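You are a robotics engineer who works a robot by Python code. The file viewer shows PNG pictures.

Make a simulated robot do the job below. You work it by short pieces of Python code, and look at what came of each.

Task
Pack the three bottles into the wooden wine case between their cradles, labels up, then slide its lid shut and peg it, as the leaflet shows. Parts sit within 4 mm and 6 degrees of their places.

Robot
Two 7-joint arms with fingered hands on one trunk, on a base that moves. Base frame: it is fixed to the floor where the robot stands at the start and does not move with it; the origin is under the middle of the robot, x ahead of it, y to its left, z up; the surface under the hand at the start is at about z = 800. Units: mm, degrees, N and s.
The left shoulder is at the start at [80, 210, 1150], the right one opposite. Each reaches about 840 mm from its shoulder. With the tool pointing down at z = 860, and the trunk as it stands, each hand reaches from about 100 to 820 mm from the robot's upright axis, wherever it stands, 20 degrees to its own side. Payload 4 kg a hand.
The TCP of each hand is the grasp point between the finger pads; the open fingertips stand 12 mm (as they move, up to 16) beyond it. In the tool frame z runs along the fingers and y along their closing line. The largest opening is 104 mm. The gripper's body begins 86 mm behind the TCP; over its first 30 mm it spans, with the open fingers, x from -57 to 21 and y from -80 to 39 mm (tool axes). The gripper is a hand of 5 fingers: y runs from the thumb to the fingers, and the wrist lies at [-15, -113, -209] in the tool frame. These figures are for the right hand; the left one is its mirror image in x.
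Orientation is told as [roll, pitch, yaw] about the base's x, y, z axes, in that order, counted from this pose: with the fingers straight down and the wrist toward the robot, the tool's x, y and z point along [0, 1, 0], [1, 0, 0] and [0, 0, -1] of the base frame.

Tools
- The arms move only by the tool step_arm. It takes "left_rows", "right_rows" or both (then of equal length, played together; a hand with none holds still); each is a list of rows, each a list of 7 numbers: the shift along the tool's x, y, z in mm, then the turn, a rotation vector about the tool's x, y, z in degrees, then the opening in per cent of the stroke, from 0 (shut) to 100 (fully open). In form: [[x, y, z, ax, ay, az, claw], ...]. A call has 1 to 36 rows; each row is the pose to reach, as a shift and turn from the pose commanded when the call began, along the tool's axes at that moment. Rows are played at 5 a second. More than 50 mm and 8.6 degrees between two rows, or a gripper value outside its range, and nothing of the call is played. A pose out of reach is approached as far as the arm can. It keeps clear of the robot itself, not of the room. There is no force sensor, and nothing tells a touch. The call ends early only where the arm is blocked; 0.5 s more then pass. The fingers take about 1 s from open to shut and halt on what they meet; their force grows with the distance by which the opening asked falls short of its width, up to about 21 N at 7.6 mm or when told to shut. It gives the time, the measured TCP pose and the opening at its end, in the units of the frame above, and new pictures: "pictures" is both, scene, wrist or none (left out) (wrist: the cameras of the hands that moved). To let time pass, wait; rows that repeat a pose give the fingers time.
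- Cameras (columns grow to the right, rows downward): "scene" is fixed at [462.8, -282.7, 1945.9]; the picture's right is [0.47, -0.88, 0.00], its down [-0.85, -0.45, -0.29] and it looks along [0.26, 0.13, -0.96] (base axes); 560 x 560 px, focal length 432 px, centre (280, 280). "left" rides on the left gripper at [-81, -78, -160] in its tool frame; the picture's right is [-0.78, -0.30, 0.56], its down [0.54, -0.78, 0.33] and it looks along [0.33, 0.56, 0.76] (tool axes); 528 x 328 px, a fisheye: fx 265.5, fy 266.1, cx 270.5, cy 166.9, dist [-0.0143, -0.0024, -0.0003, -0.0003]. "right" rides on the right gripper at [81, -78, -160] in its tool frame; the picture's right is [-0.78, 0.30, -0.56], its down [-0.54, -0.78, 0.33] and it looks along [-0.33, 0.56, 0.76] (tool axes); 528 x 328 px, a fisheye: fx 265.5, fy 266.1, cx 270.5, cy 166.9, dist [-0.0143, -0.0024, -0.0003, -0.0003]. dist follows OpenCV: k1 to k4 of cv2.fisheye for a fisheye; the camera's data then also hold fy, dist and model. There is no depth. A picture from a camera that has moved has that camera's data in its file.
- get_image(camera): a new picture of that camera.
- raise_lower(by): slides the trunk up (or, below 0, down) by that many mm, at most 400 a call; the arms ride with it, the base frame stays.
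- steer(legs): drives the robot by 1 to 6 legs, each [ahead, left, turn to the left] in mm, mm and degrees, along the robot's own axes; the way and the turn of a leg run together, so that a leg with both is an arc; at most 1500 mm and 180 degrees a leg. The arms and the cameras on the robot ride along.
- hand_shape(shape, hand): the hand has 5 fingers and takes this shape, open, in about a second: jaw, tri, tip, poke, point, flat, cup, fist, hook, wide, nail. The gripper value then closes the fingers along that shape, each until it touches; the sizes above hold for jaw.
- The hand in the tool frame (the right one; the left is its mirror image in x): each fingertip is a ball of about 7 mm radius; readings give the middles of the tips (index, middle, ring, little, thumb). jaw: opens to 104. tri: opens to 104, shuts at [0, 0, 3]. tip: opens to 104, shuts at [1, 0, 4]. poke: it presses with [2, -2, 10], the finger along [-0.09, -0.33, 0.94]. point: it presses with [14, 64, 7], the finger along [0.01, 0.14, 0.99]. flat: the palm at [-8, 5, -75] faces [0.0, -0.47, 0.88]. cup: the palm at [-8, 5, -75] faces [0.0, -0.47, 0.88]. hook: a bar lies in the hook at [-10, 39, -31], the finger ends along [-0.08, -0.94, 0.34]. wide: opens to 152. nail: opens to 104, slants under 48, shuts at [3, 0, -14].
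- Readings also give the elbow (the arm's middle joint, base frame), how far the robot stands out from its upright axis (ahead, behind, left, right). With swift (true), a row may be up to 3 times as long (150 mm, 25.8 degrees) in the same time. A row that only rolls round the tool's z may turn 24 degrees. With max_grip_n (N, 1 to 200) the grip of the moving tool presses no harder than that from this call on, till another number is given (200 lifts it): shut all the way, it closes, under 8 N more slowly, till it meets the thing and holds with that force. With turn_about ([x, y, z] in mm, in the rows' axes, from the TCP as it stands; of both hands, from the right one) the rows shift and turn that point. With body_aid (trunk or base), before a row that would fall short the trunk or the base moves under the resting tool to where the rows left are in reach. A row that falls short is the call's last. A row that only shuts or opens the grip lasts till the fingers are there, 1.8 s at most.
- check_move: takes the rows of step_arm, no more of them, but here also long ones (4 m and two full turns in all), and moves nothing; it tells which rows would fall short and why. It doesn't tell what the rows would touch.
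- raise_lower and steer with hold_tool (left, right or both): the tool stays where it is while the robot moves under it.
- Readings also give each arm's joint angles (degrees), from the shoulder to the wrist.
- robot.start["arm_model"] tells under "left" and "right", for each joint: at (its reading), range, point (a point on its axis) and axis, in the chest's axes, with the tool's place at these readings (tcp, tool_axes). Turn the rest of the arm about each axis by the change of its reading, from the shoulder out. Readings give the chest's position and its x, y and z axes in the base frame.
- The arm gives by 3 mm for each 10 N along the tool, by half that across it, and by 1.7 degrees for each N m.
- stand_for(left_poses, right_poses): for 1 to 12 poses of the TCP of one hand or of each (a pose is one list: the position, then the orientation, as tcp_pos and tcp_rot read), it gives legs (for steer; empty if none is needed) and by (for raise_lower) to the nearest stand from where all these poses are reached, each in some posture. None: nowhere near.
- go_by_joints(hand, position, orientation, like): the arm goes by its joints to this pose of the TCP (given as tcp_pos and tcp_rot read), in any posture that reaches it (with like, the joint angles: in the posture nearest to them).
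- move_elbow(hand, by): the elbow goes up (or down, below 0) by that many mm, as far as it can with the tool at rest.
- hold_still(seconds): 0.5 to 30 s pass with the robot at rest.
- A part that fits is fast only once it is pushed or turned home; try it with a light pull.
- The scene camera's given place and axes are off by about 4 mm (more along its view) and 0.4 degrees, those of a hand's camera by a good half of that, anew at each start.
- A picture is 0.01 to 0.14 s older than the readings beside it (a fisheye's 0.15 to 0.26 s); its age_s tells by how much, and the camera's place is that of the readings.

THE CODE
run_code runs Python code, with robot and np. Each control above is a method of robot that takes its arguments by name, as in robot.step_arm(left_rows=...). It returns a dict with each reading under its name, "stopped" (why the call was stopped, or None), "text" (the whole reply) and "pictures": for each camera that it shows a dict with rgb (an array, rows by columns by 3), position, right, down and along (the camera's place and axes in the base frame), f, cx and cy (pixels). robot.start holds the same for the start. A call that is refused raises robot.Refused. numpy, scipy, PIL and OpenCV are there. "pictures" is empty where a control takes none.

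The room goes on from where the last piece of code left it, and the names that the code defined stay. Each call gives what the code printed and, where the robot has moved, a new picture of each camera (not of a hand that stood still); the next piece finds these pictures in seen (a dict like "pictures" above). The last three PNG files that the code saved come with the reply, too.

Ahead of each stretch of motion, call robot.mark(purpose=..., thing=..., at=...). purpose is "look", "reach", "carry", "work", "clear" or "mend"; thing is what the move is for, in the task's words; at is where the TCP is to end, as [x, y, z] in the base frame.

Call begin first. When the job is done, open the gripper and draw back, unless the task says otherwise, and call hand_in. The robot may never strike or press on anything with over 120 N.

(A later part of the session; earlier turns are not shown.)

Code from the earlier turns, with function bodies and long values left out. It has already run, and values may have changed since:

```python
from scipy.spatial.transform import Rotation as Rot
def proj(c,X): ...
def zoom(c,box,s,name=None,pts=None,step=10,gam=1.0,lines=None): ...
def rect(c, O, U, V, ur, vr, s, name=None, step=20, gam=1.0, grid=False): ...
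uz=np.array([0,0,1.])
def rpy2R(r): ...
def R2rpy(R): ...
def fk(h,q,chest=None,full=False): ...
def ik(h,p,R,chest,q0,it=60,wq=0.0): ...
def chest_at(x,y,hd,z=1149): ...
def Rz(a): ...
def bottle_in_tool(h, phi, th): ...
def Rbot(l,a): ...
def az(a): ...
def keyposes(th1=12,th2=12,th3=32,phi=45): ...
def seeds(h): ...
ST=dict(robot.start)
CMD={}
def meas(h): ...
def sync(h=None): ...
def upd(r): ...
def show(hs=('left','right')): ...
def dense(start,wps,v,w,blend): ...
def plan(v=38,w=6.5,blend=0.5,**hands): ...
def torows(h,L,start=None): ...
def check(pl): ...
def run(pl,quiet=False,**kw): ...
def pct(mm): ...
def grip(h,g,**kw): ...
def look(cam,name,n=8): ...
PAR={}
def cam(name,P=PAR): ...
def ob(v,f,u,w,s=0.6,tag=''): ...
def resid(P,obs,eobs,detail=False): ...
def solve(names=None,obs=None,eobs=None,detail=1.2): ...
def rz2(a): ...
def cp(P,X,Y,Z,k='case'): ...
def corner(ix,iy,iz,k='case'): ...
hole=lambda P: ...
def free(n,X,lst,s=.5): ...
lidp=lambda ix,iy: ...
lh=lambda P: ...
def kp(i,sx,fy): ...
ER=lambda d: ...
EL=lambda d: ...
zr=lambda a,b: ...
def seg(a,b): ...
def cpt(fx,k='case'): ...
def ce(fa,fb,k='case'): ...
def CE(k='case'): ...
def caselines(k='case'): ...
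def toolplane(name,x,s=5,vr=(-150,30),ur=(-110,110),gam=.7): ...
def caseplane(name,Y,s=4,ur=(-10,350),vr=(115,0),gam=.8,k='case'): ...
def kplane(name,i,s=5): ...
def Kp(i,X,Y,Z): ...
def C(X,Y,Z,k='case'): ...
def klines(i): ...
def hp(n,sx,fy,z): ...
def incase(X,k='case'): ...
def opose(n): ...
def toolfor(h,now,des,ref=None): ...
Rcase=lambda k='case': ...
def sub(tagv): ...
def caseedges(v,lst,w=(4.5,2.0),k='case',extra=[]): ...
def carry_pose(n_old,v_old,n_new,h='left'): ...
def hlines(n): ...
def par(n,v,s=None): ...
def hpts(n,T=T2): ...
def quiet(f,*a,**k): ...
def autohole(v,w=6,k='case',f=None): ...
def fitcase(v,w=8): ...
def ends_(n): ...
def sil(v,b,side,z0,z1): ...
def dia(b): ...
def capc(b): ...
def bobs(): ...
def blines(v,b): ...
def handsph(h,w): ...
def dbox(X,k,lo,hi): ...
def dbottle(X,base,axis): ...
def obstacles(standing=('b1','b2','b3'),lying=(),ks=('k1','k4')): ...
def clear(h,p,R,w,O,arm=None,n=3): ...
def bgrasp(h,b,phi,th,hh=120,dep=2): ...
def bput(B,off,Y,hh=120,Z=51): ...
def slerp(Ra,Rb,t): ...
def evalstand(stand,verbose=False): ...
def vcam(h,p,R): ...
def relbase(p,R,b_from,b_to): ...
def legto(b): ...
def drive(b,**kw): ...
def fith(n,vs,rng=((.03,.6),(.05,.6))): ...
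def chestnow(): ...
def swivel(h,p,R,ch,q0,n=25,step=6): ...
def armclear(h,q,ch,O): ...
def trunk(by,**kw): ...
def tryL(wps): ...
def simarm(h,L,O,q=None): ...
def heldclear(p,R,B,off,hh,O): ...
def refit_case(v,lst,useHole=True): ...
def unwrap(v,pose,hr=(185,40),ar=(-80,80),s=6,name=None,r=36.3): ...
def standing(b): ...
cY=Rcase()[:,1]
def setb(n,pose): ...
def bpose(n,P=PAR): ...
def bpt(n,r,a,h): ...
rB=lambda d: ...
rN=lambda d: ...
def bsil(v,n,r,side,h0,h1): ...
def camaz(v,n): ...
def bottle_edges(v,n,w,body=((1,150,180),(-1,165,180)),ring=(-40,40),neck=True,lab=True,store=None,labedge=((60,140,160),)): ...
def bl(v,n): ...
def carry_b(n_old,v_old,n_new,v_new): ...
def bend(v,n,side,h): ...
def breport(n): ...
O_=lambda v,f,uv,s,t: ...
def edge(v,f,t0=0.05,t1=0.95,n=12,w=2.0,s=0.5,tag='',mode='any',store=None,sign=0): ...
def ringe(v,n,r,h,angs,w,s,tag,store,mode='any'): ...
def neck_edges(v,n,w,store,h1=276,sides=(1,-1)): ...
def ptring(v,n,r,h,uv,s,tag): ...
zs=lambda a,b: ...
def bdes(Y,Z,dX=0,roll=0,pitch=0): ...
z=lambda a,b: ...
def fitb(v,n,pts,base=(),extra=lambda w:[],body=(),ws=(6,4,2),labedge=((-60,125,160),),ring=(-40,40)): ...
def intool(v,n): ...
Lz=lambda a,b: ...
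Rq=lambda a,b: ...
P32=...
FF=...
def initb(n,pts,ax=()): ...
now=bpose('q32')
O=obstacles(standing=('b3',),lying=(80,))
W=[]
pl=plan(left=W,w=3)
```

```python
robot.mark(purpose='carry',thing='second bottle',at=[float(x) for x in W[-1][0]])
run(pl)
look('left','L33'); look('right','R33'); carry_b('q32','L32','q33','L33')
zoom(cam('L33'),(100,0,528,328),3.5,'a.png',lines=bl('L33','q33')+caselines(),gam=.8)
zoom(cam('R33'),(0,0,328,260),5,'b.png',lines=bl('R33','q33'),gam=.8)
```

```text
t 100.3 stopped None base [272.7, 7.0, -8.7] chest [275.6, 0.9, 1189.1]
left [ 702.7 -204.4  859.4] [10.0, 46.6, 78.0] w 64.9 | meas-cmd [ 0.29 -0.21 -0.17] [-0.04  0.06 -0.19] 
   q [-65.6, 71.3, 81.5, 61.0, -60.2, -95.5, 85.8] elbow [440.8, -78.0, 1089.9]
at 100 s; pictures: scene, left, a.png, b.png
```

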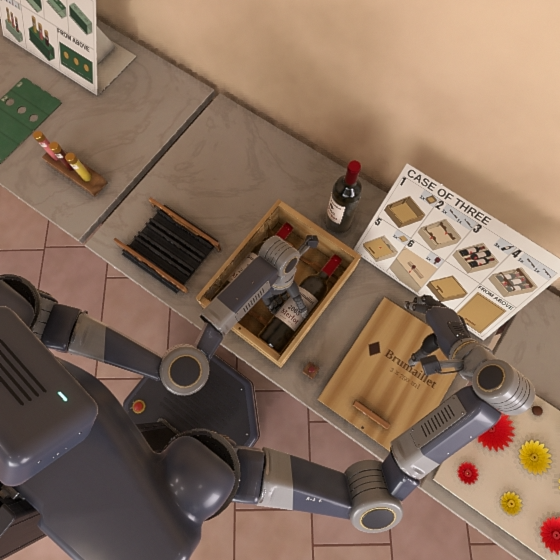

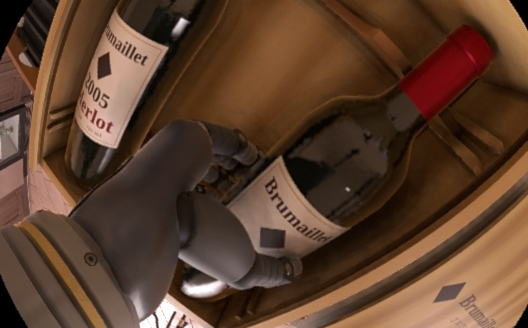

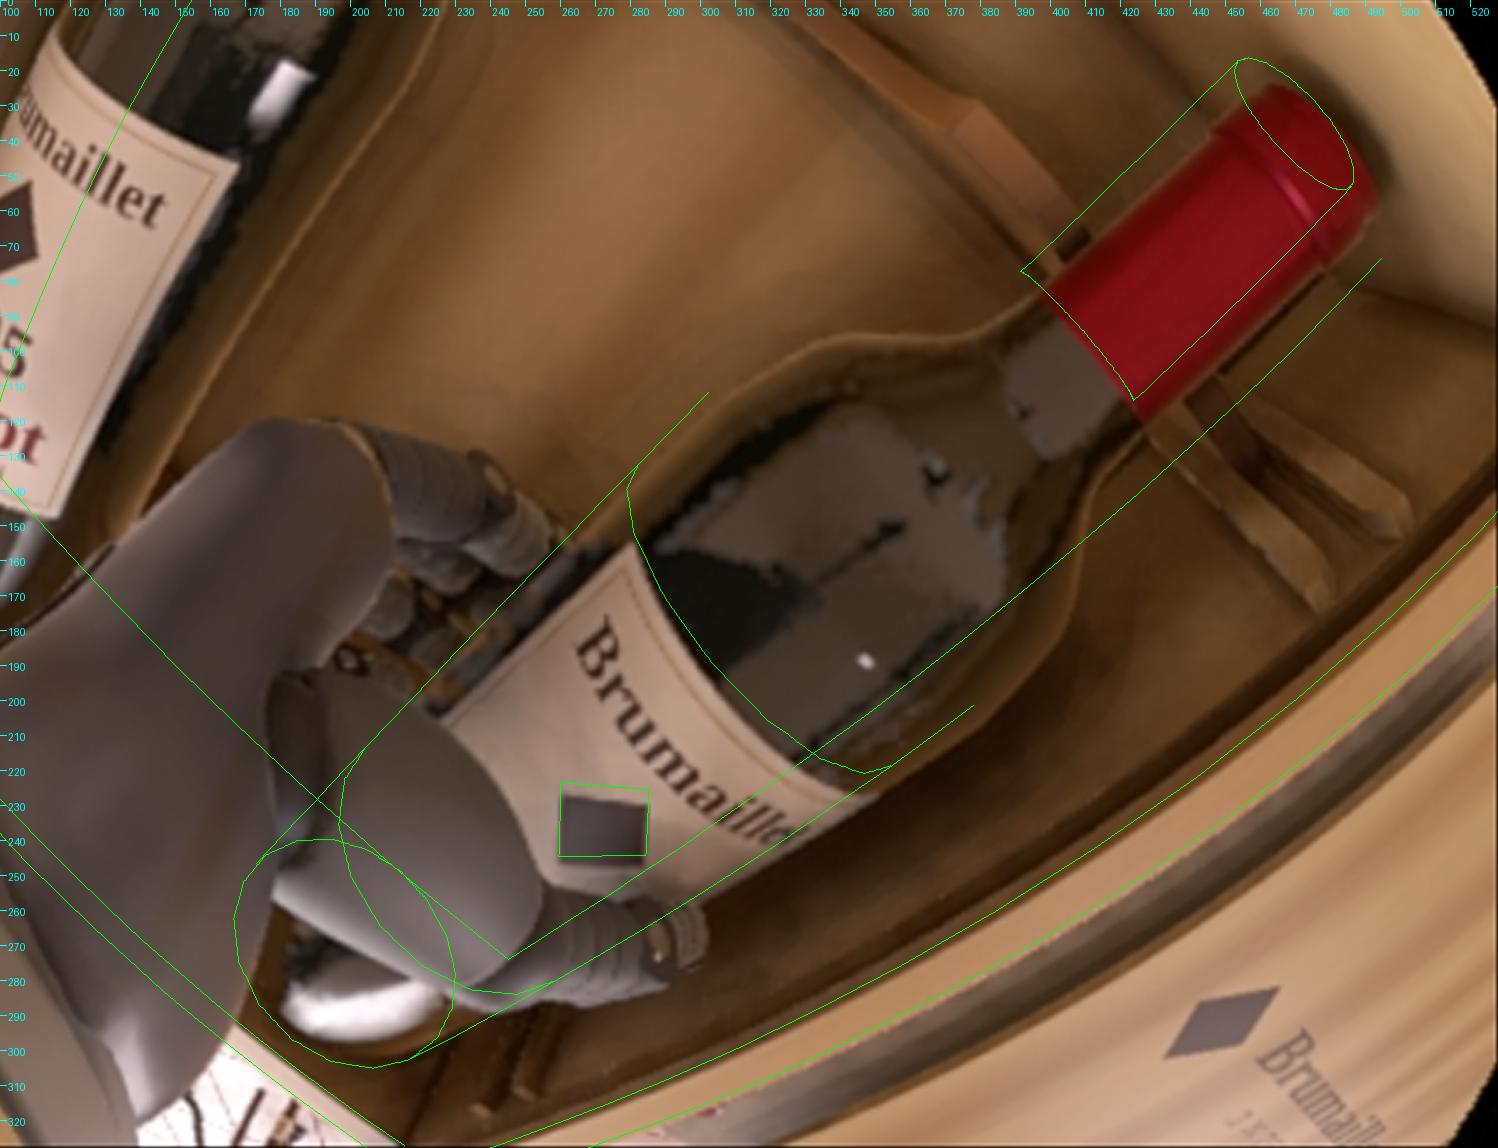

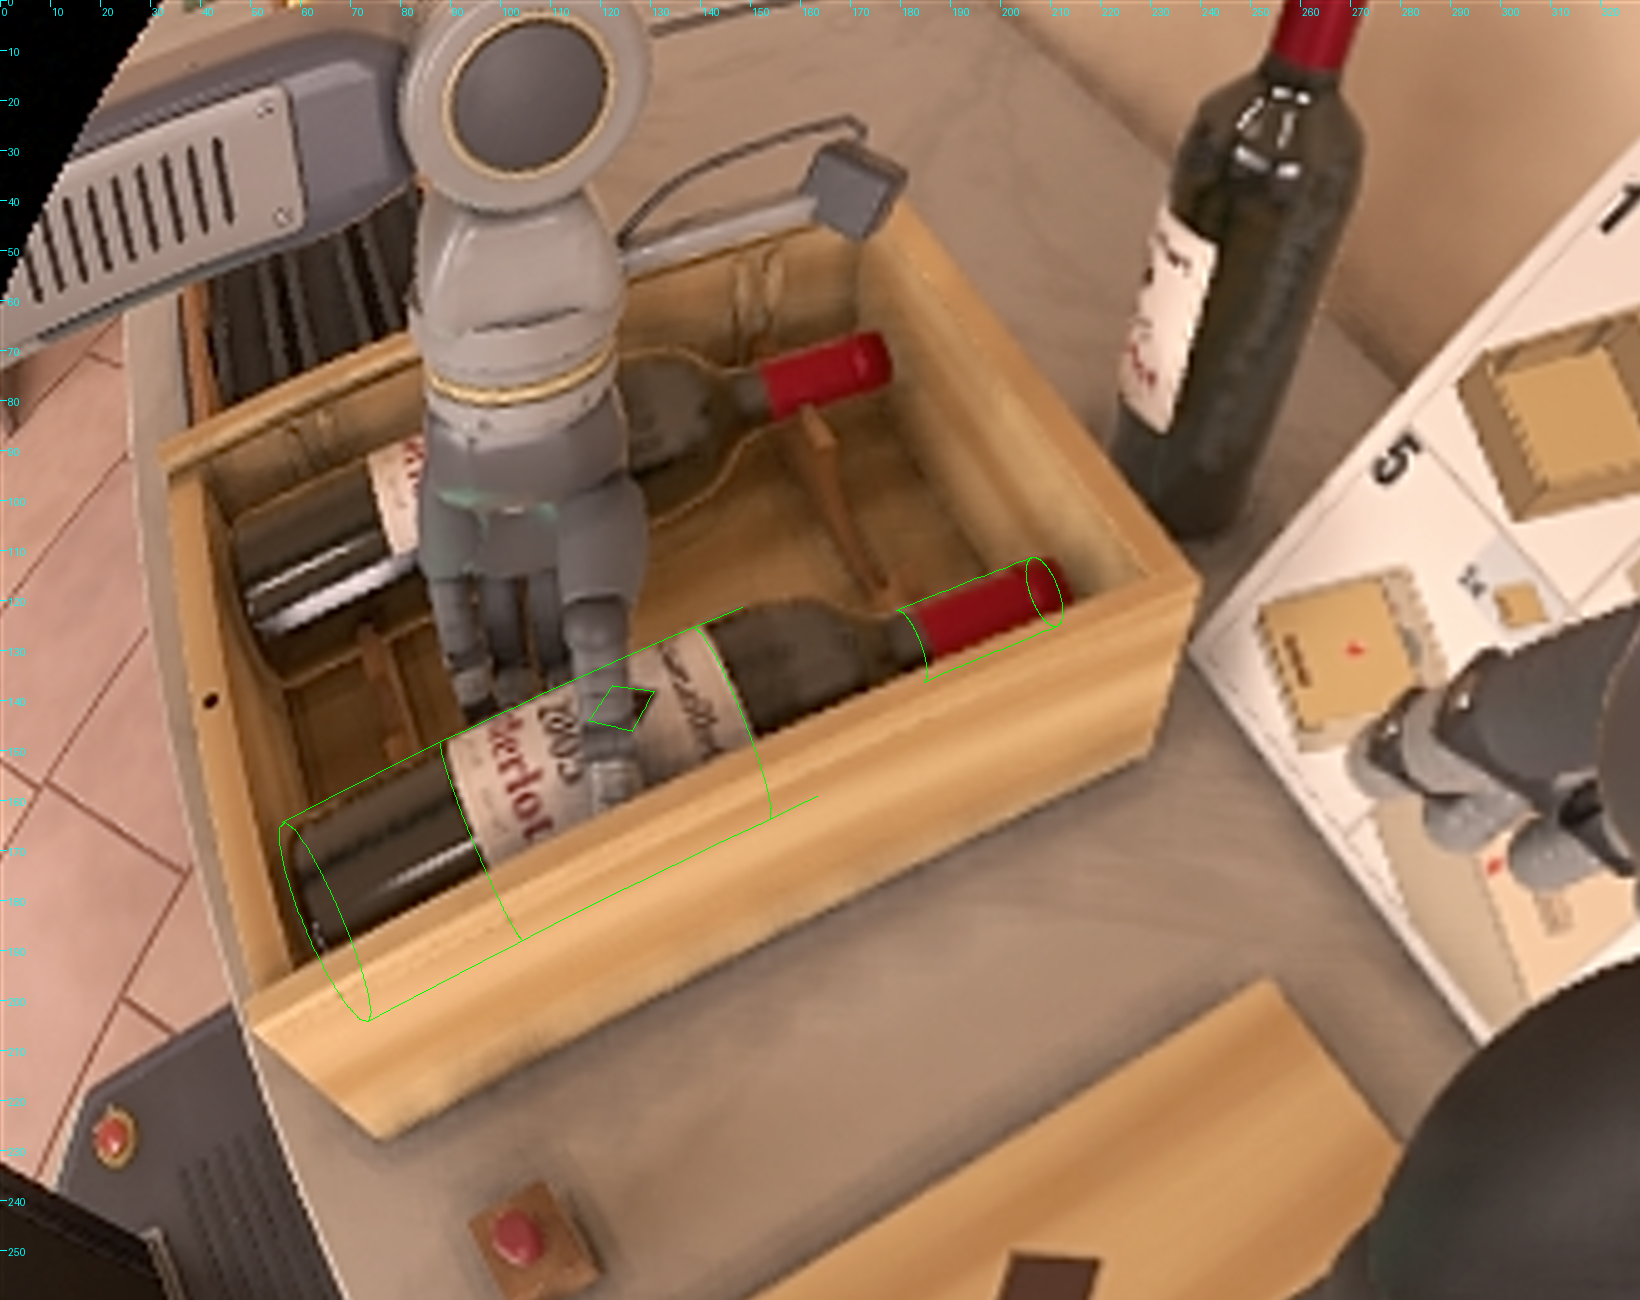

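```python
ob('R33',corner(1,-1,1),*Rq(1200,580)); ob('R33',corner(0,-1,1),*Rq(252,1029)); ob('R33',corner(0,-1,0),*Rq(376,1141)); ob('R33',hole,*Rq(210,700))
caseedges('R33',[('topB',.1,.45,'sat'),('botR',.05,.95,'sat'),('inR',.45,.7,'lum')])
par('v_L33',np.zeros(6),[1,1.5,.7,.1,.1,.1])
caseedges('L33',[('topR',.35,.7,'sat'),('inR',.35,.7,'lum')],w=(6,3,2))
P33=[('L33','lc-',Lz(636,543)),('L33','dl',Lz(562,794)),('L33','dt',Lz(648,804)),('L33','dr',Lz(644,864)),('L33','db',Lz(559,861))]
initb('q33',P33,[('L33',238,Lz(1090,355))])
fitb('L33','q33',P33,base=[Lz(375,1066),Lz(320,1050)],ws=(5,3,2))
intool('L33','q33')
zoom(cam('L33'),(100,0,528,328),3.5,'a.png',lines=bl('L33','q33')+caselines(),gam=.8)
```

```text
rms 0.2665036423374655
R33 topB edge mean -0.07 sd 0.06 n 12
R33 botR edge mean 0.16 sd 0.07 n 12
R33 inR edge mean -0.03 sd 0.08 n 12
rms 0.26673953129070943
R33 [-0.6   0.03 -0.17  0.03  0.07  0.09]
rms 0.2992951745451645
rms 0.2971758965297142
L33 topR edge mean -0.17 sd 0.10 n 12
L33 inR edge mean 0.20 sd 0.04 n 12
rms 0.2905671935022479
L33 [ 0.16  0.96 -0.52 -0.03 -0.01 -0.  ]
L33 ax [0.39 1.45]
rms 0.33781542783773527
q33 base [ 21.37 -76.61  47.4 ] h120 [141.24 -79.27  52.29] top [316.05 -83.16  59.43] label roll -1.3
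rms 0.9124228745557822 [0.42 0.55 0.13 0.25 0.29 0.92]
q33 base [ 20.51 -76.57  52.31] h120 [140.47 -79.48  53.81] top [315.4  -83.73  55.99] label roll -0.2
axis in tool [-0.98  0.01 -0.2 ] pitch 11.5 label [ 0.13 -0.73 -0.67]
   tip h 125.2  r 37.7 depth 2.9
   tip h 108.2  r 39.5 depth -1.4
   tip h 92.6  r 39.9 depth -9.4
   tip h 79.5  r 43.8 depth -22.9
   tip h 117.6  r 40.9 depth 0.3
at 100 s; pictures: a.png
```

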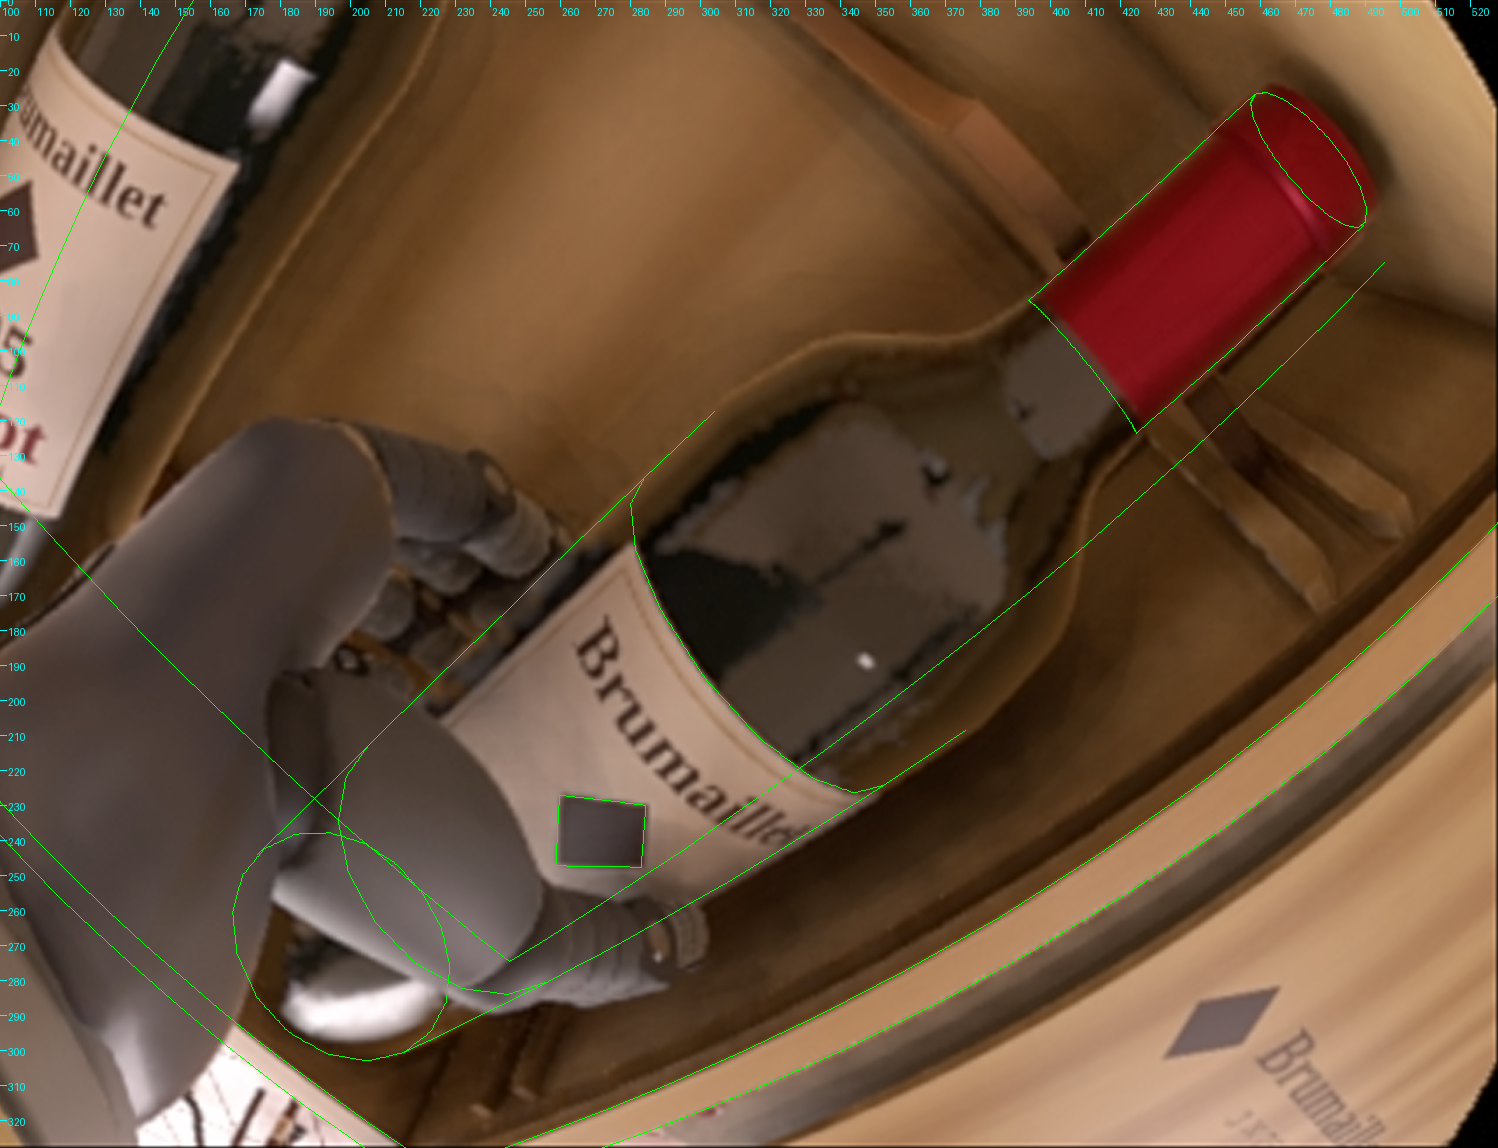

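```python
now=bpose('q33')
p1,R1=toolfor('left',now,bdes(-79.9,52.8,dX=-.5)); p2,R2=toolfor('left',now,bdes(-80,50.3,dX=-.5))
print(CMD['left'][0],p1,p2,R2rpy(R2))
robot.mark(purpose='carry',thing='second bottle',at=[float(x) for x in p2])
run({'left':[(p1,R1,0),((p1+p2)/2,R2,0),(p2,R2,0)]})
look('left','L34'); carry_b('q33','L33','q34','L34')
zoom(cam('L34'),(100,0,528,328),3.5,'a.png',lines=bl('L34','q34'),gam=.8)
```

```text
[ 702.41 -204.19  859.57] [ 704.86 -205.05  858.59] [ 704.84 -205.15  856.09] [10.96 46.77 80.28]
t 101.4 stopped None base [272.7, 7.0, -8.7] chest [275.6, 0.9, 1189.6]
left [ 705.5 -205.   856. ] [10.6, 46.6, 79.8] w 65.2 | meas-cmd [ 0.66  0.15 -0.09] [ 0.13 -0.27 -0.22] 
   q [-65.1, 71.7, 82.9, 60.1, -60.9, -94.5, 86.9] elbow [442.8, -77.9, 1091.8]
at 103 s; pictures: scene, left, a.png
```

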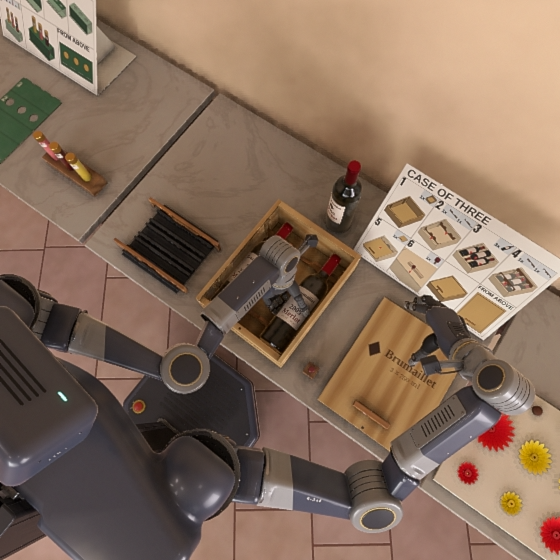

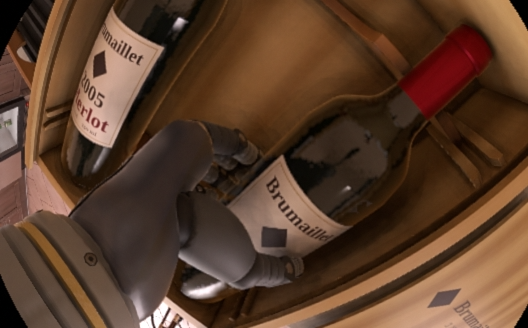

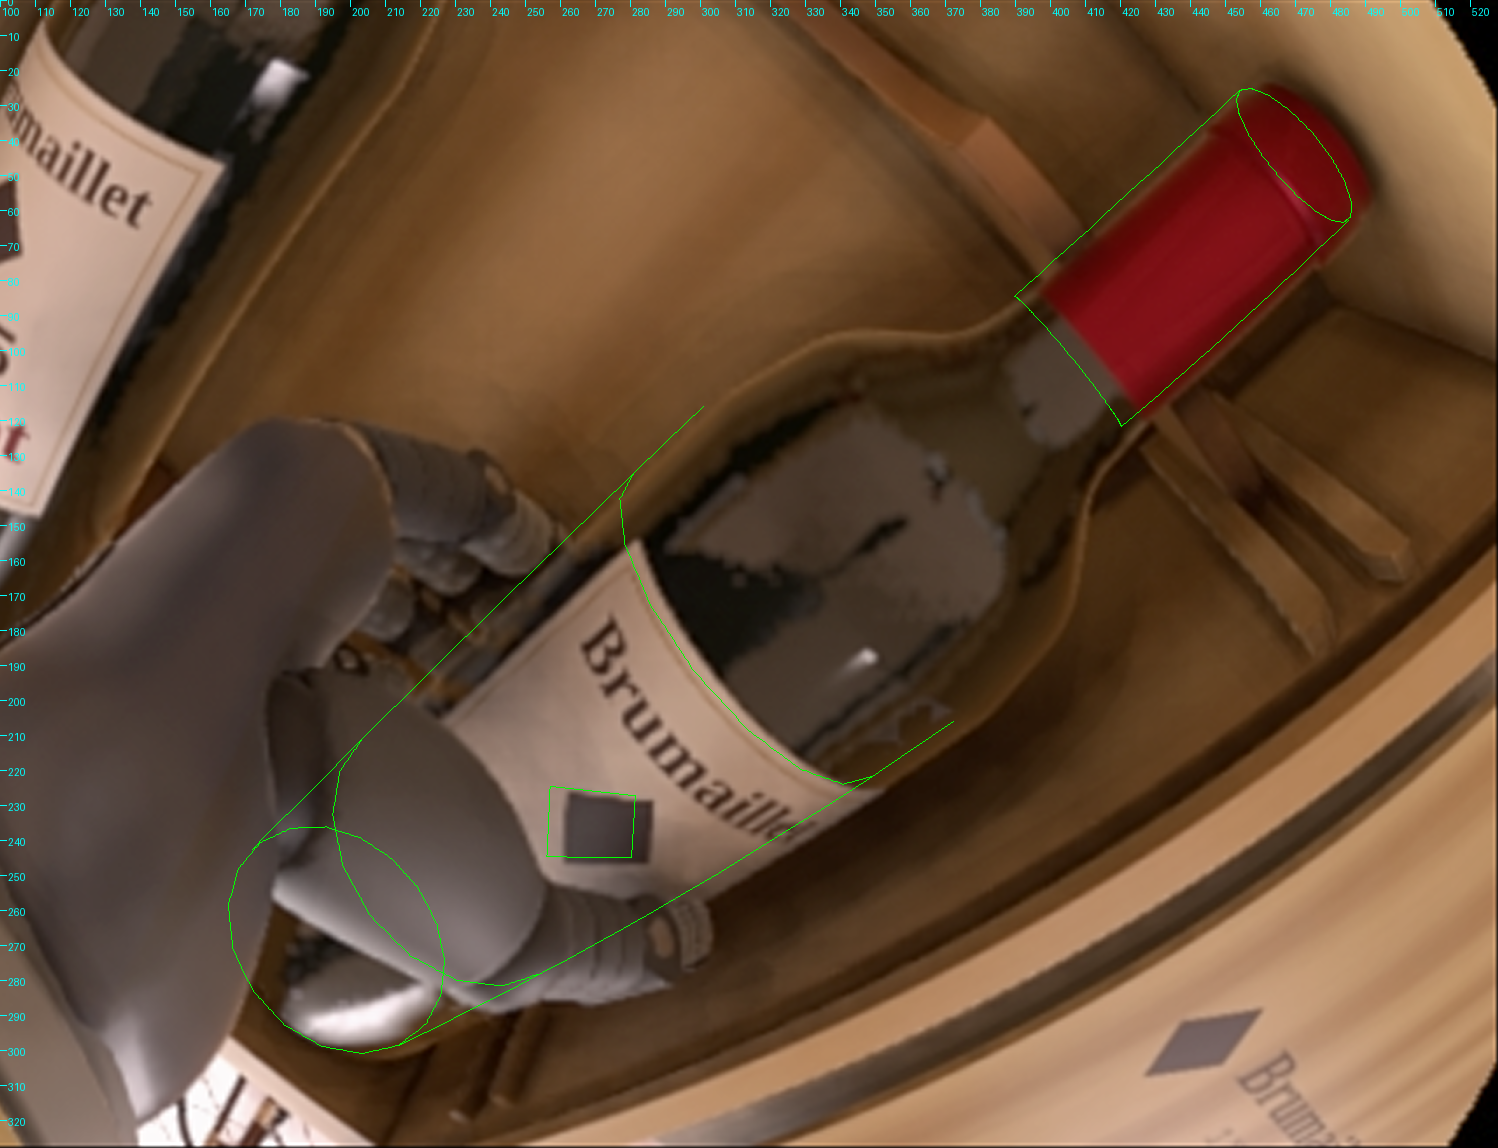

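```python
par('v_L34',np.zeros(6),[1,1.5,.7,.2,.2,.2])
caseedges('L34',[('topR',.35,.7,'sat'),('inR',.35,.7,'lum')],w=(6,3,2))
P34=[('L34','lc-',Lz(638,540)),('L34','dl',Lz(567,792)),('L34','dt',Lz(654,801)),('L34','dr',Lz(651,863)),('L34','db',Lz(564,861))]
fitb('L34','q34',P34,base=[Lz(375,1063),Lz(320,1048)],ws=(7,4,2))
intool('L34','q34')
look('scene','S34')
zoom(cam('S34'),(190,190,380,380),7,'a.png',lines=bl('S34','q34')+caselines(),gam=.8)
```

```text
rms 0.45148555089790904
rms 0.44758750133894704
L34 topR edge mean -0.03 sd 0.04 n 11
L34 inR edge mean 0.12 sd 0.05 n 12
rms 0.4502104991953549
L34 [ 0.28  1.72 -1.57 -0.01  0.03  0.04]
rms 0.74988266998952 [0.4  0.56 0.13 0.27 0.27 0.92]
q34 base [ 25.19 -79.7   50.87] h120 [145.19 -79.64  50.16] top [320.18 -79.56  49.13] label roll -1.0
axis in tool [-0.98  0.01 -0.19] pitch 11.1 label [ 0.12 -0.74 -0.66]
   tip h 123.7  r 38.8 depth 2.8
   tip h 106.7  r 40.8 depth -1.3
   tip h 90.7  r 41.1 depth -8.9
   tip h 77.8  r 45.0 depth -22.6
   tip h 116.6  r 40.0 depth 0.3
at 103 s; pictures: a.png
```

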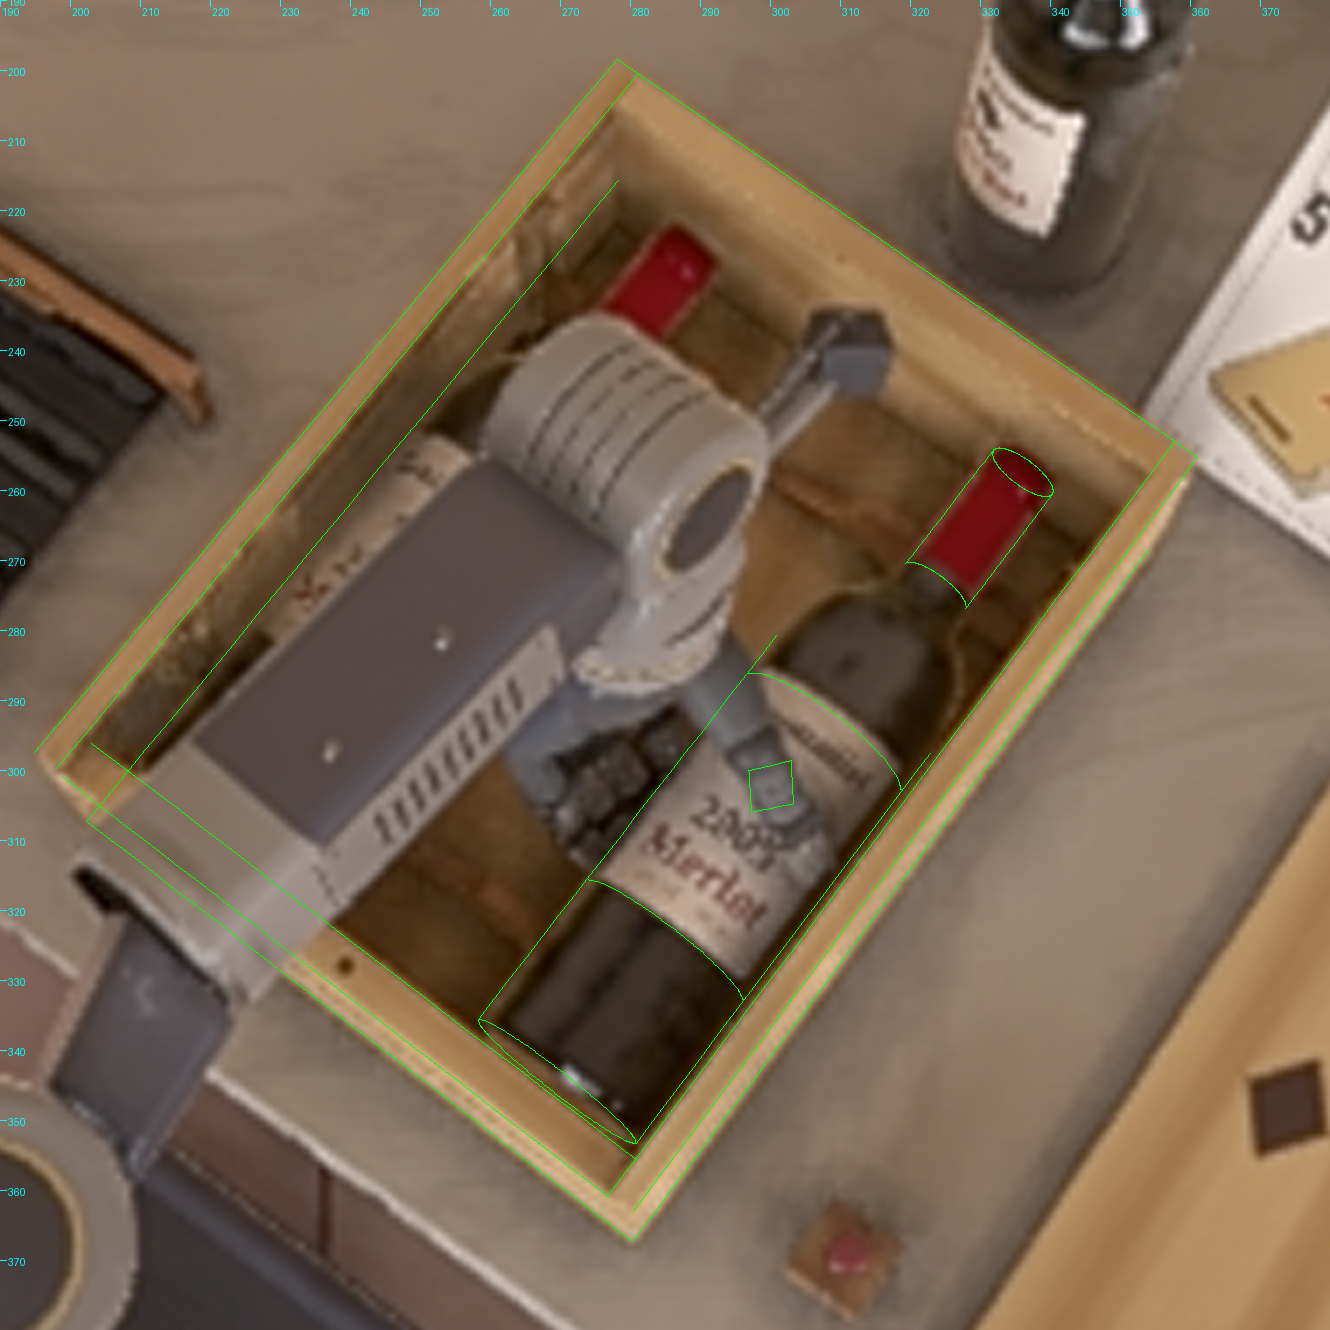

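```python
print(PAR['b3'],incase(np.r_[PAR['b3'][:2],802.2]))
O=obstacles(standing=('b3',),lying=(80,-80))
for th in (26,28,31):
    p3,R3,B3,off3=bgrasp('left','b3',0,th,hh=110,dep=1)
    print(th,p3,R2rpy(R3),clear('left',p3,R3,100,{k:f for k,f in O.items() if k!='b3'}))
    pp3,RR3=bput(B3,off3,0,hh=110,Z=72); print('  put',pp3,R2rpy(RR3),clear('left',pp3,RR3,68,O,n=4))
    print(robot.stand_for(left_poses=[list(map(float,np.r_[p3,R2rpy(R3)])),list(map(float,np.r_[pp3,R2rpy(RR3)]))])['text'])
print(robot.start['arm_model']['left'])
```

```text
[1003.05 -186.11  142.38] [432.35 -12.37  -0.03]
26 [1001.72 -184.45  913.24] [-64.     0.    52.38] [(-8.9, 'wallB', 31), (51.3, 'lying80', 28), (63.9, 'wallL', 28)]
  put [ 783.04 -138.15  876.3 ] [ 26.    -0.   -99.27] [(-1.5, 'lying-80', 0), (0.9, 'lying80', 20), (44.8, 'crB', 10), (54.3, 'floor', 0)]
legs: [[75.0, -75.0, 0.0]]
by: 0.0
28 [1001.75 -184.47  913.31] [-62.    -0.    52.38] [(-5.5, 'wallB', 31), (53.5, 'lying80', 28), (64.0, 'wallL', 28)]
  put [ 782.97 -138.14  876.26] [ 28.     0.   -99.27] [(-1.5, 'lying-80', 0), (0.9, 'lying80', 20), (45.7, 'crB', 10), (54.2, 'floor', 0)]
legs: [[75.0, -75.0, 0.0]]
by: 0.0
31 [1001.8  -184.51  913.42] [-59.     0.    52.38] [(-0.2, 'wallB', 31), (57.1, 'lying80', 28), (64.6, 'wallL', 28)]
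  put [ 782.87 -138.13  876.2 ] [ 31.     0.   -99.27] [(-1.6, 'lying-80', 0), (1.0, 'lying80', 20), (47.2, 'crB', 10), (50.3, 'wallL', 45)]
legs: [[75.0, -75.0, 0.0]]
by: 0.0
{'at': [-28.44, 75.25, 28.39, 90.65, -37.98, -115.54, -20.55], 'range': [[-107.0, 107.0], [-66.0, 124.0], [-147.0, 147.0], [2.0, 147.0], [-164.0, 164.0], [-115.0, 115.0], [-172.0, 172.0]], 'point': [[76.1, 210.8, 70.2], [76.3, 210.7, 0.2], [152.9, 169.3, -22.4], [323.3, 66.3, -92.3], [345.6, 105.9, -5.4], [429.4, 170.6, 169.0], [471.8, 170.6, 113.3]], 'axis': [[-0.0032, 0.0006, 1.0], [-0.4762, -0.8793, -0.001], [-0.8512, 0.4607, 0.2515], [-0.314, -0.8309, 0.4594], [-0.4109, -0.3173, -0.8547], [0.2792, -0.9362, 0.2133], [-0.6059, 0.0006, 0.7955]], 'slides': [False, False, False, False, False, False, False], 'tcp': [544.0, 155.5, -39.7], 'tool_axes': [[0.0, 1.0, -0.0007], [1.0, 0.0, 0.0052], [0.0052, -0.0007, -1.0]]}
at 103 s; pictures: scene
```

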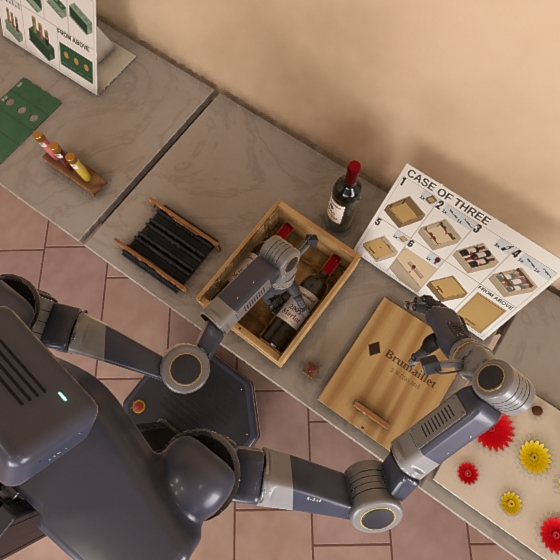

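```python
print({k:v for k,v in ST.items() if k not in('pictures','text')})
p3,R3,B3,off3=bgrasp('left','b3',0,32,hh=110,dep=1)
P=fk('left',ST['left_joint angles'],chestnow(),True)[2]; print(P, np.linalg.norm(P[3]-P[1]),np.linalg.norm(P[5]-P[3]))
wr=p3+R3@[15,-113,-209]; print('wrist',wr,np.linalg.norm(wr-P[1]))
rect(cam('S34'),[0,0,250],[0,-1,0],[1,0,0],(-400,400),(700,0),1.5,'a.png',step=50,grid=True,gam=.6)
```

```text
{'stopped': None, 'time': 101.4, 'left_tcp_pos': [705.5, -205.0, 856.0], 'left_tcp_rot': [10.6, 46.6, 79.8], 'left_width': 65.2, 'left_shape': 'jaw', 'left_fingertips': [[-7.6, 38.6, 4.6], [9.9, 40.4, 3.8], [27.0, 39.5, -0.6], [42.3, 38.1, -11.6], [-1.3, -40.2, 3.2]], 'left_joint angles': [-65.1, 71.7, 82.9, 60.1, -60.9, -94.5, 86.9], 'left_elbow': [442.8, -77.9, 1091.8], 'right_tcp_pos': [720.1, -452.1, 1079.5], 'right_tcp_rot': [18.0, 0.1, 24.8], 'right_width': 101.5, 'right_shape': 'jaw', 'right_fingertips': [[5.6, 57.7, 2.3], [-11.7, 59.3, 4.3], [-26.9, 59.8, 1.4], [-41.0, 53.7, -16.7], [0.2, -59.4, 1.7]], 'right_joint angles': [61.2, 77.6, -45.7, 64.0, 92.6, -100.6, -25.6], 'right_elbow': [408.6, -495.3, 1112.5], 'trunk travel left (down, up)': [-564.0, 276.0], 'robot x, y, heading': [272.7, 7.0, -8.7], 'stands out': [593.0, 270.0, 293.0, 563.0], 'chest position': [275.6, 0.9, 1189.6], 'chest axes': [[0.989, -0.1479, -0.0036], [0.1479, 0.989, 0.0025], [0.0032, -0.0031, 1.0]], 'arm_model': {'left': {'at': [-28.44, 75.25, 28.39, 90.65, -37.98, -115.54, -20.55], 'range': [[-107.0, 107.0], [-66.0, 124.0], [-147.0, 147.0], [2.0, 147.0], [-164.0, 164.0], [-115.0, 115.0], [-172.0, 172.0]], 'point': [[76.1, 210.8, 70.2], [76.3, 210.7, 0.2], [152.9, 169.3, -22.4], [323.3, 66.3, -92.3], [345.6, 105.9, -5.4], [429.4, 170.6, 169.0], [471.8, 170.6, 113.3]], 'axis':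 [[-0.0032, 0.0006, 1.0], [-0.4762, -0.8793, -0.001], [-0.8512, 0.4607, 0.2515], [-0.314, -0.8309, 0.4594], [-0.4109, -0.3173, -0.8547], [0.2792, -0.9362, 0.2133], [-0.6059, 0.0006, 0.7955]], 'slides': [False, False, False, False, False, False, False], 'tcp': [544.0, 155.5, -39.7], 'tool_axes': [[0.0, 1.0, -0.0007], [1.0, 0.0, 0.0052], [0.0052, -0.0007, -1.0]]}, 'right': {'at': [20.92, 73.02, -27.01, 89.76, 30.97, -115.56, 21.49], 'range': [[-107.0, 107.0], [-66.0, 124.0], [-147.0, 147.0], [2.0, 147.0], [-164.0, 164.0], [-115.0, 115.0], [-172.0, 172.0]], 'point': [[76.1, -209.2, 70.5], [76.3, -209.3, 0.5], [156.8, -240.0, -25.5], [336.6, -318.4, -103.3], [357.7, -279.8, -15.6], [440.6, -212.4, 158.2], [483.0, -212.4, 102.5]], 'axis': [[0.0032, -0.0006, -1.0], [-0.3571, -0.9341, -0.0006], [0.8943, -0.3417, -0.2889], [-0.1956, -0.8793, 0.4343], [0.4062, 0.3305, 0.8519], [0.2916, -0.9305, 0.2219], [0.606, 0.0002, -0.7954]], 'slides': [False, False, False, False, False, False, False], 'tcp': [555.1, -197.4, -50.5], 'tool_axes': [[-0.0001, 1.0, 0.0001], [1.0, 0.0001, 0.0053], [0.0053, 0.0001, -1.0]]}}, "left joints allow a turn about the tool's z of": [230.0, -60.0], "right joints allow a turn about the tool's z of": [40.0, 0.0]}
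[[ 382.26  197.91 1260.05]
 [ 382.2   198.03 1190.05]
 [ 406.36  116.15 1161.68]
 [ 443.37  -79.9  1092.98]
 [ 541.3   -85.05 1094.33]
 [ 738.86 -134.71 1083.08]
 [ 727.   -143.75 1014.69]] 300.6858274101094 300.687913573277
wrist [ 786.15 -160.98 1011.48] 569.1663146609368
at 103 s; pictures: a.png
```

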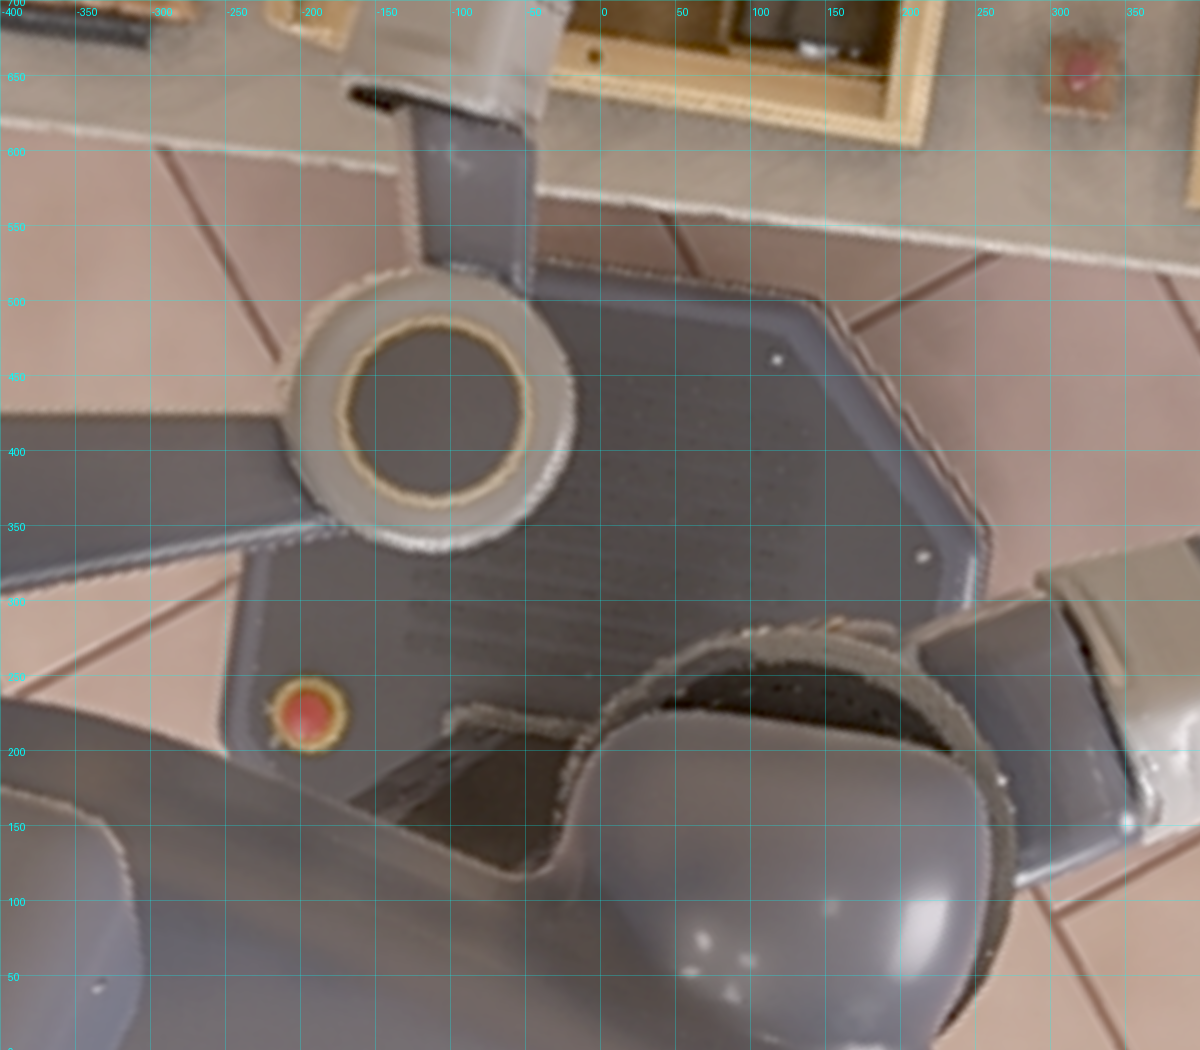

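```python
HH3=112; TH3=33
p3,R3,B3,off3=bgrasp('left','b3',0,TH3,hh=HH3,dep=1)
pp3,RR3=bput(B3,off3,0,hh=HH3,Z=74)
print(p3,R2rpy(R3),pp3,R2rpy(RR3),np.degrees(Rot.from_matrix(RR3@R3.T).as_rotvec()))
p0,R0,_=CMD['left']; dout=cY*np.sin(np.radians(44))+uz*np.cos(np.radians(44))
pre3=p3-R3[:,2]*70
Wrel=[(p0+dout*12,R0,pct(80),7),(p0+dout*55,R0,92,22),(p0+dout*62+uz*75,slerp(R0,R3,.12),100),(pre3-R3[:,2]*50+uz*10,slerp(R0,R3,.8),100),(pre3,R3,100,25)]
plr=plan(left=Wrel); 
O=obstacles(standing=('b3',),lying=(80,-80))
for p,R,g in plr['left']: print(p,clear('left',p,R,max(g*1.04,80),O,n=2))
Wc=[(p3,R3,100),(p3+uz*140+[-40,10,0],R3,100),(C(250,0,240),slerp(R3,RR3,.4),100),(C(205,0,170),RR3,100),(pp3,RR3,100)]
check(plan(left=Wrel+Wc))
q=simarm('left',plan(left=Wrel+Wc)['left'],O)
```

```text
[1001.83 -184.53  915.49] [-57.     0.    52.38] [ 780.83 -137.79  878.16] [ 33.     0.   -99.27] [ 105.43  -45.73 -111.42]
[ 704.91 -204.74  856.52] [(1.9, 'lying-80', 0), (2.9, 'wallR', 20)]
[ 705.22 -202.85  858.5 ] [(1.8, 'lying-80', 0), (4.8, 'wallR', 20)]
[ 705.63 -200.33  861.15] [(1.8, 'lying-80', 0), (7.3, 'wallR', 20)]
[ 706.25 -196.53  865.13] [(2.4, 'lying-80', 0), (11.2, 'wallR', 20)]
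[ 708.   -185.82  876.4 ] [(10.0, 'lying-80', 0), (20.0, 'wallR', 20)]
[ 710.12 -172.83  893.18] [(14.7, 'lying80', 17), (23.2, 'lying-80', 0)]
[ 711.21 -166.19  921.46] [(25.9, 'lying80', 16), (36.1, 'lying-80', 0)]
[ 712.99 -163.51  957.08] [(47.7, 'lying80', 11), (57.6, 'lying-80', 0)]
[ 727.58 -159.75  975.57] [(58.4, 'lying80', 11), (76.7, 'lying-80', 0)]
[ 752.1  -155.06  978.59] [(56.4, 'lying80', 10), (77.9, 'wallL', 16)]
[ 778.83 -150.04  980.52] [(53.1, 'lying80', 10), (70.1, 'wallL', 16)]
[ 804.22 -145.27  982.35] [(52.2, 'lying80', 10), (63.4, 'wallL', 16)]
[ 830.94 -140.24  984.27] [(56.6, 'lying80', 15), (57.1, 'wallB', 0)]
[ 856.33 -135.47  986.1 ] [(47.3, 'wallB', 5), (52.6, 'wallL', 16)]
[ 881.72 -130.7   987.93] [(39.6, 'wallB', 10), (49.6, 'wallL', 15)]
[ 907.95 -126.31  989.14] [(39.5, 'wallB', 10), (45.9, 'wallL', 15)]
[ 928.59 -129.2   982.2 ] [(33.4, 'wallB', 15), (40.3, 'wallL', 15)]
[ 942.64 -138.92  967.83] [(25.8, 'wallB', 15), (34.3, 'wallL', 16)]
[ 952.97 -146.87  956.26] [(25.6, 'wallB', 16), (33.3, 'wallL', 17)]
[ 955.33 -148.7   953.61] [(24.2, 'wallB', 17), (32.8, 'wallL', 17)]
53 rows: left hand would fall short: row 33, 34, 35, 36 (row 33: the arm would meet the robot's body; short by 2.0 mm and 52.0 degrees; another posture of the arm reaches the last pose; with body_aid the robot looks for a place from which the rows are in reach)
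left fingertips at the last pose, as now bent (base frame): [[771.0, -176.0, 871.0], [785.0, -180.0, 881.0], [797.0, -181.0, 893.0], [803.0, -181.0, 911.0], [789.0, -99.0, 875.0]]
0 [-65.  74.  87.  59. -65. -92.  86.] e0 elb [ 447.  -83. 1106.] (146, 'wallF') (-37.9, 'lying-80', 5)
3 [-65.  79.  94.  61. -73. -90.  83.] e0 elb [ 448.  -90. 1135.] (163, 'lying80') (-0.4, 'lying-80', 0)
6 [-67.  89.  97.  72. -84. -90.  77.] e0 elb [ 437.  -98. 1189.] (210, 'wallL') (27.9, 'lying80', 16)
9 [-72.  92.  89.  77. -88. -82.  76.] e0 elb [ 413. -101. 1200.] (256, 'wallF') (56.0, 'lying80', 10)
12 [-70.  84.  83.  76. -83. -67.  76.] e0 elb [ 421.  -98. 1157.] (225, 'wallF') (55.1, 'wallB', 0)
15 [-66.  75.  78.  72. -79. -50.  81.] e0 elb [ 439.  -85. 1106.] (176, 'wallF') (39.0, 'wallB', 15)
18 [-59.  61.  66.  55. -92. -35. 113.] e0 elb [ 462.  -48. 1037.] (95, 'wallF') (22.3, 'wallB', 18)
21 [-53.  65.  59.  44. -96. -39. 120.] e0 elb [ 494.  -45. 1053.] (111, 'wallF') (10.7, 'b3', 0)
24 [-62.  70.  62.  61. -87. -42.  97.] e0 elb [ 457.  -70. 1077.] (155, 'wallF') (33.0, 'b3', 0)
27 [-70.  63.  65.  78. -67. -36.  63.] e0 elb [ 415.  -64. 1046.] (144, 'wallF') (42.6, 'b3', 0)
30 [-73.  52.  60.  91. -42. -40.  32.] e0 elb [399. -32. 997.] (123, 'wallF') (68.0, 'b3', 0)
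33 [-71.  40.  51. 101. -23. -49.  12.] e0 elb [402.  14. 953.] (103, 'wallL') (104.2, 'b3', 5)
36 [-62.  35.  43. 103.  -7. -56.  -9.] e0 elb [423.  44. 935.] (84, 'wallL') (108.9, 'b3', 10)
39 [-53.  34.  36. 103.   5. -64. -29.] e0 elb [444.  58. 931.] (72, 'wallL') (94.6, 'lying80', 20)
42 [-47.  35.  31. 101.  12. -73. -47.] e0 elb [463.  63. 934.] (64, 'wallL') (82.7, 'lying80', 20)
45 [-42.  37.  25.  98.  14. -82. -62.] e0 elb [482.  66. 939.] (57, 'wallL') (76.7, 'lying80', 20)
48 [-37.  38.  18.  94.  15. -89. -75.] e0 elb [497.  71. 943.] (52, 'wallL') (72.5, 'lying-80', 0)
51 [-37.  28.  17.  90.  18. -76. -81.] e0 elb [465. 104. 917.] (34, 'wallL') (-11.7, 'lying-80', 0)
52 [-37.  28.  17.  89.  19. -75. -81.] e0 elb [463. 107. 915.] (32, 'wallL') (-16.0, 'lying-80', 0)
at 103 s; pictures: scene
```

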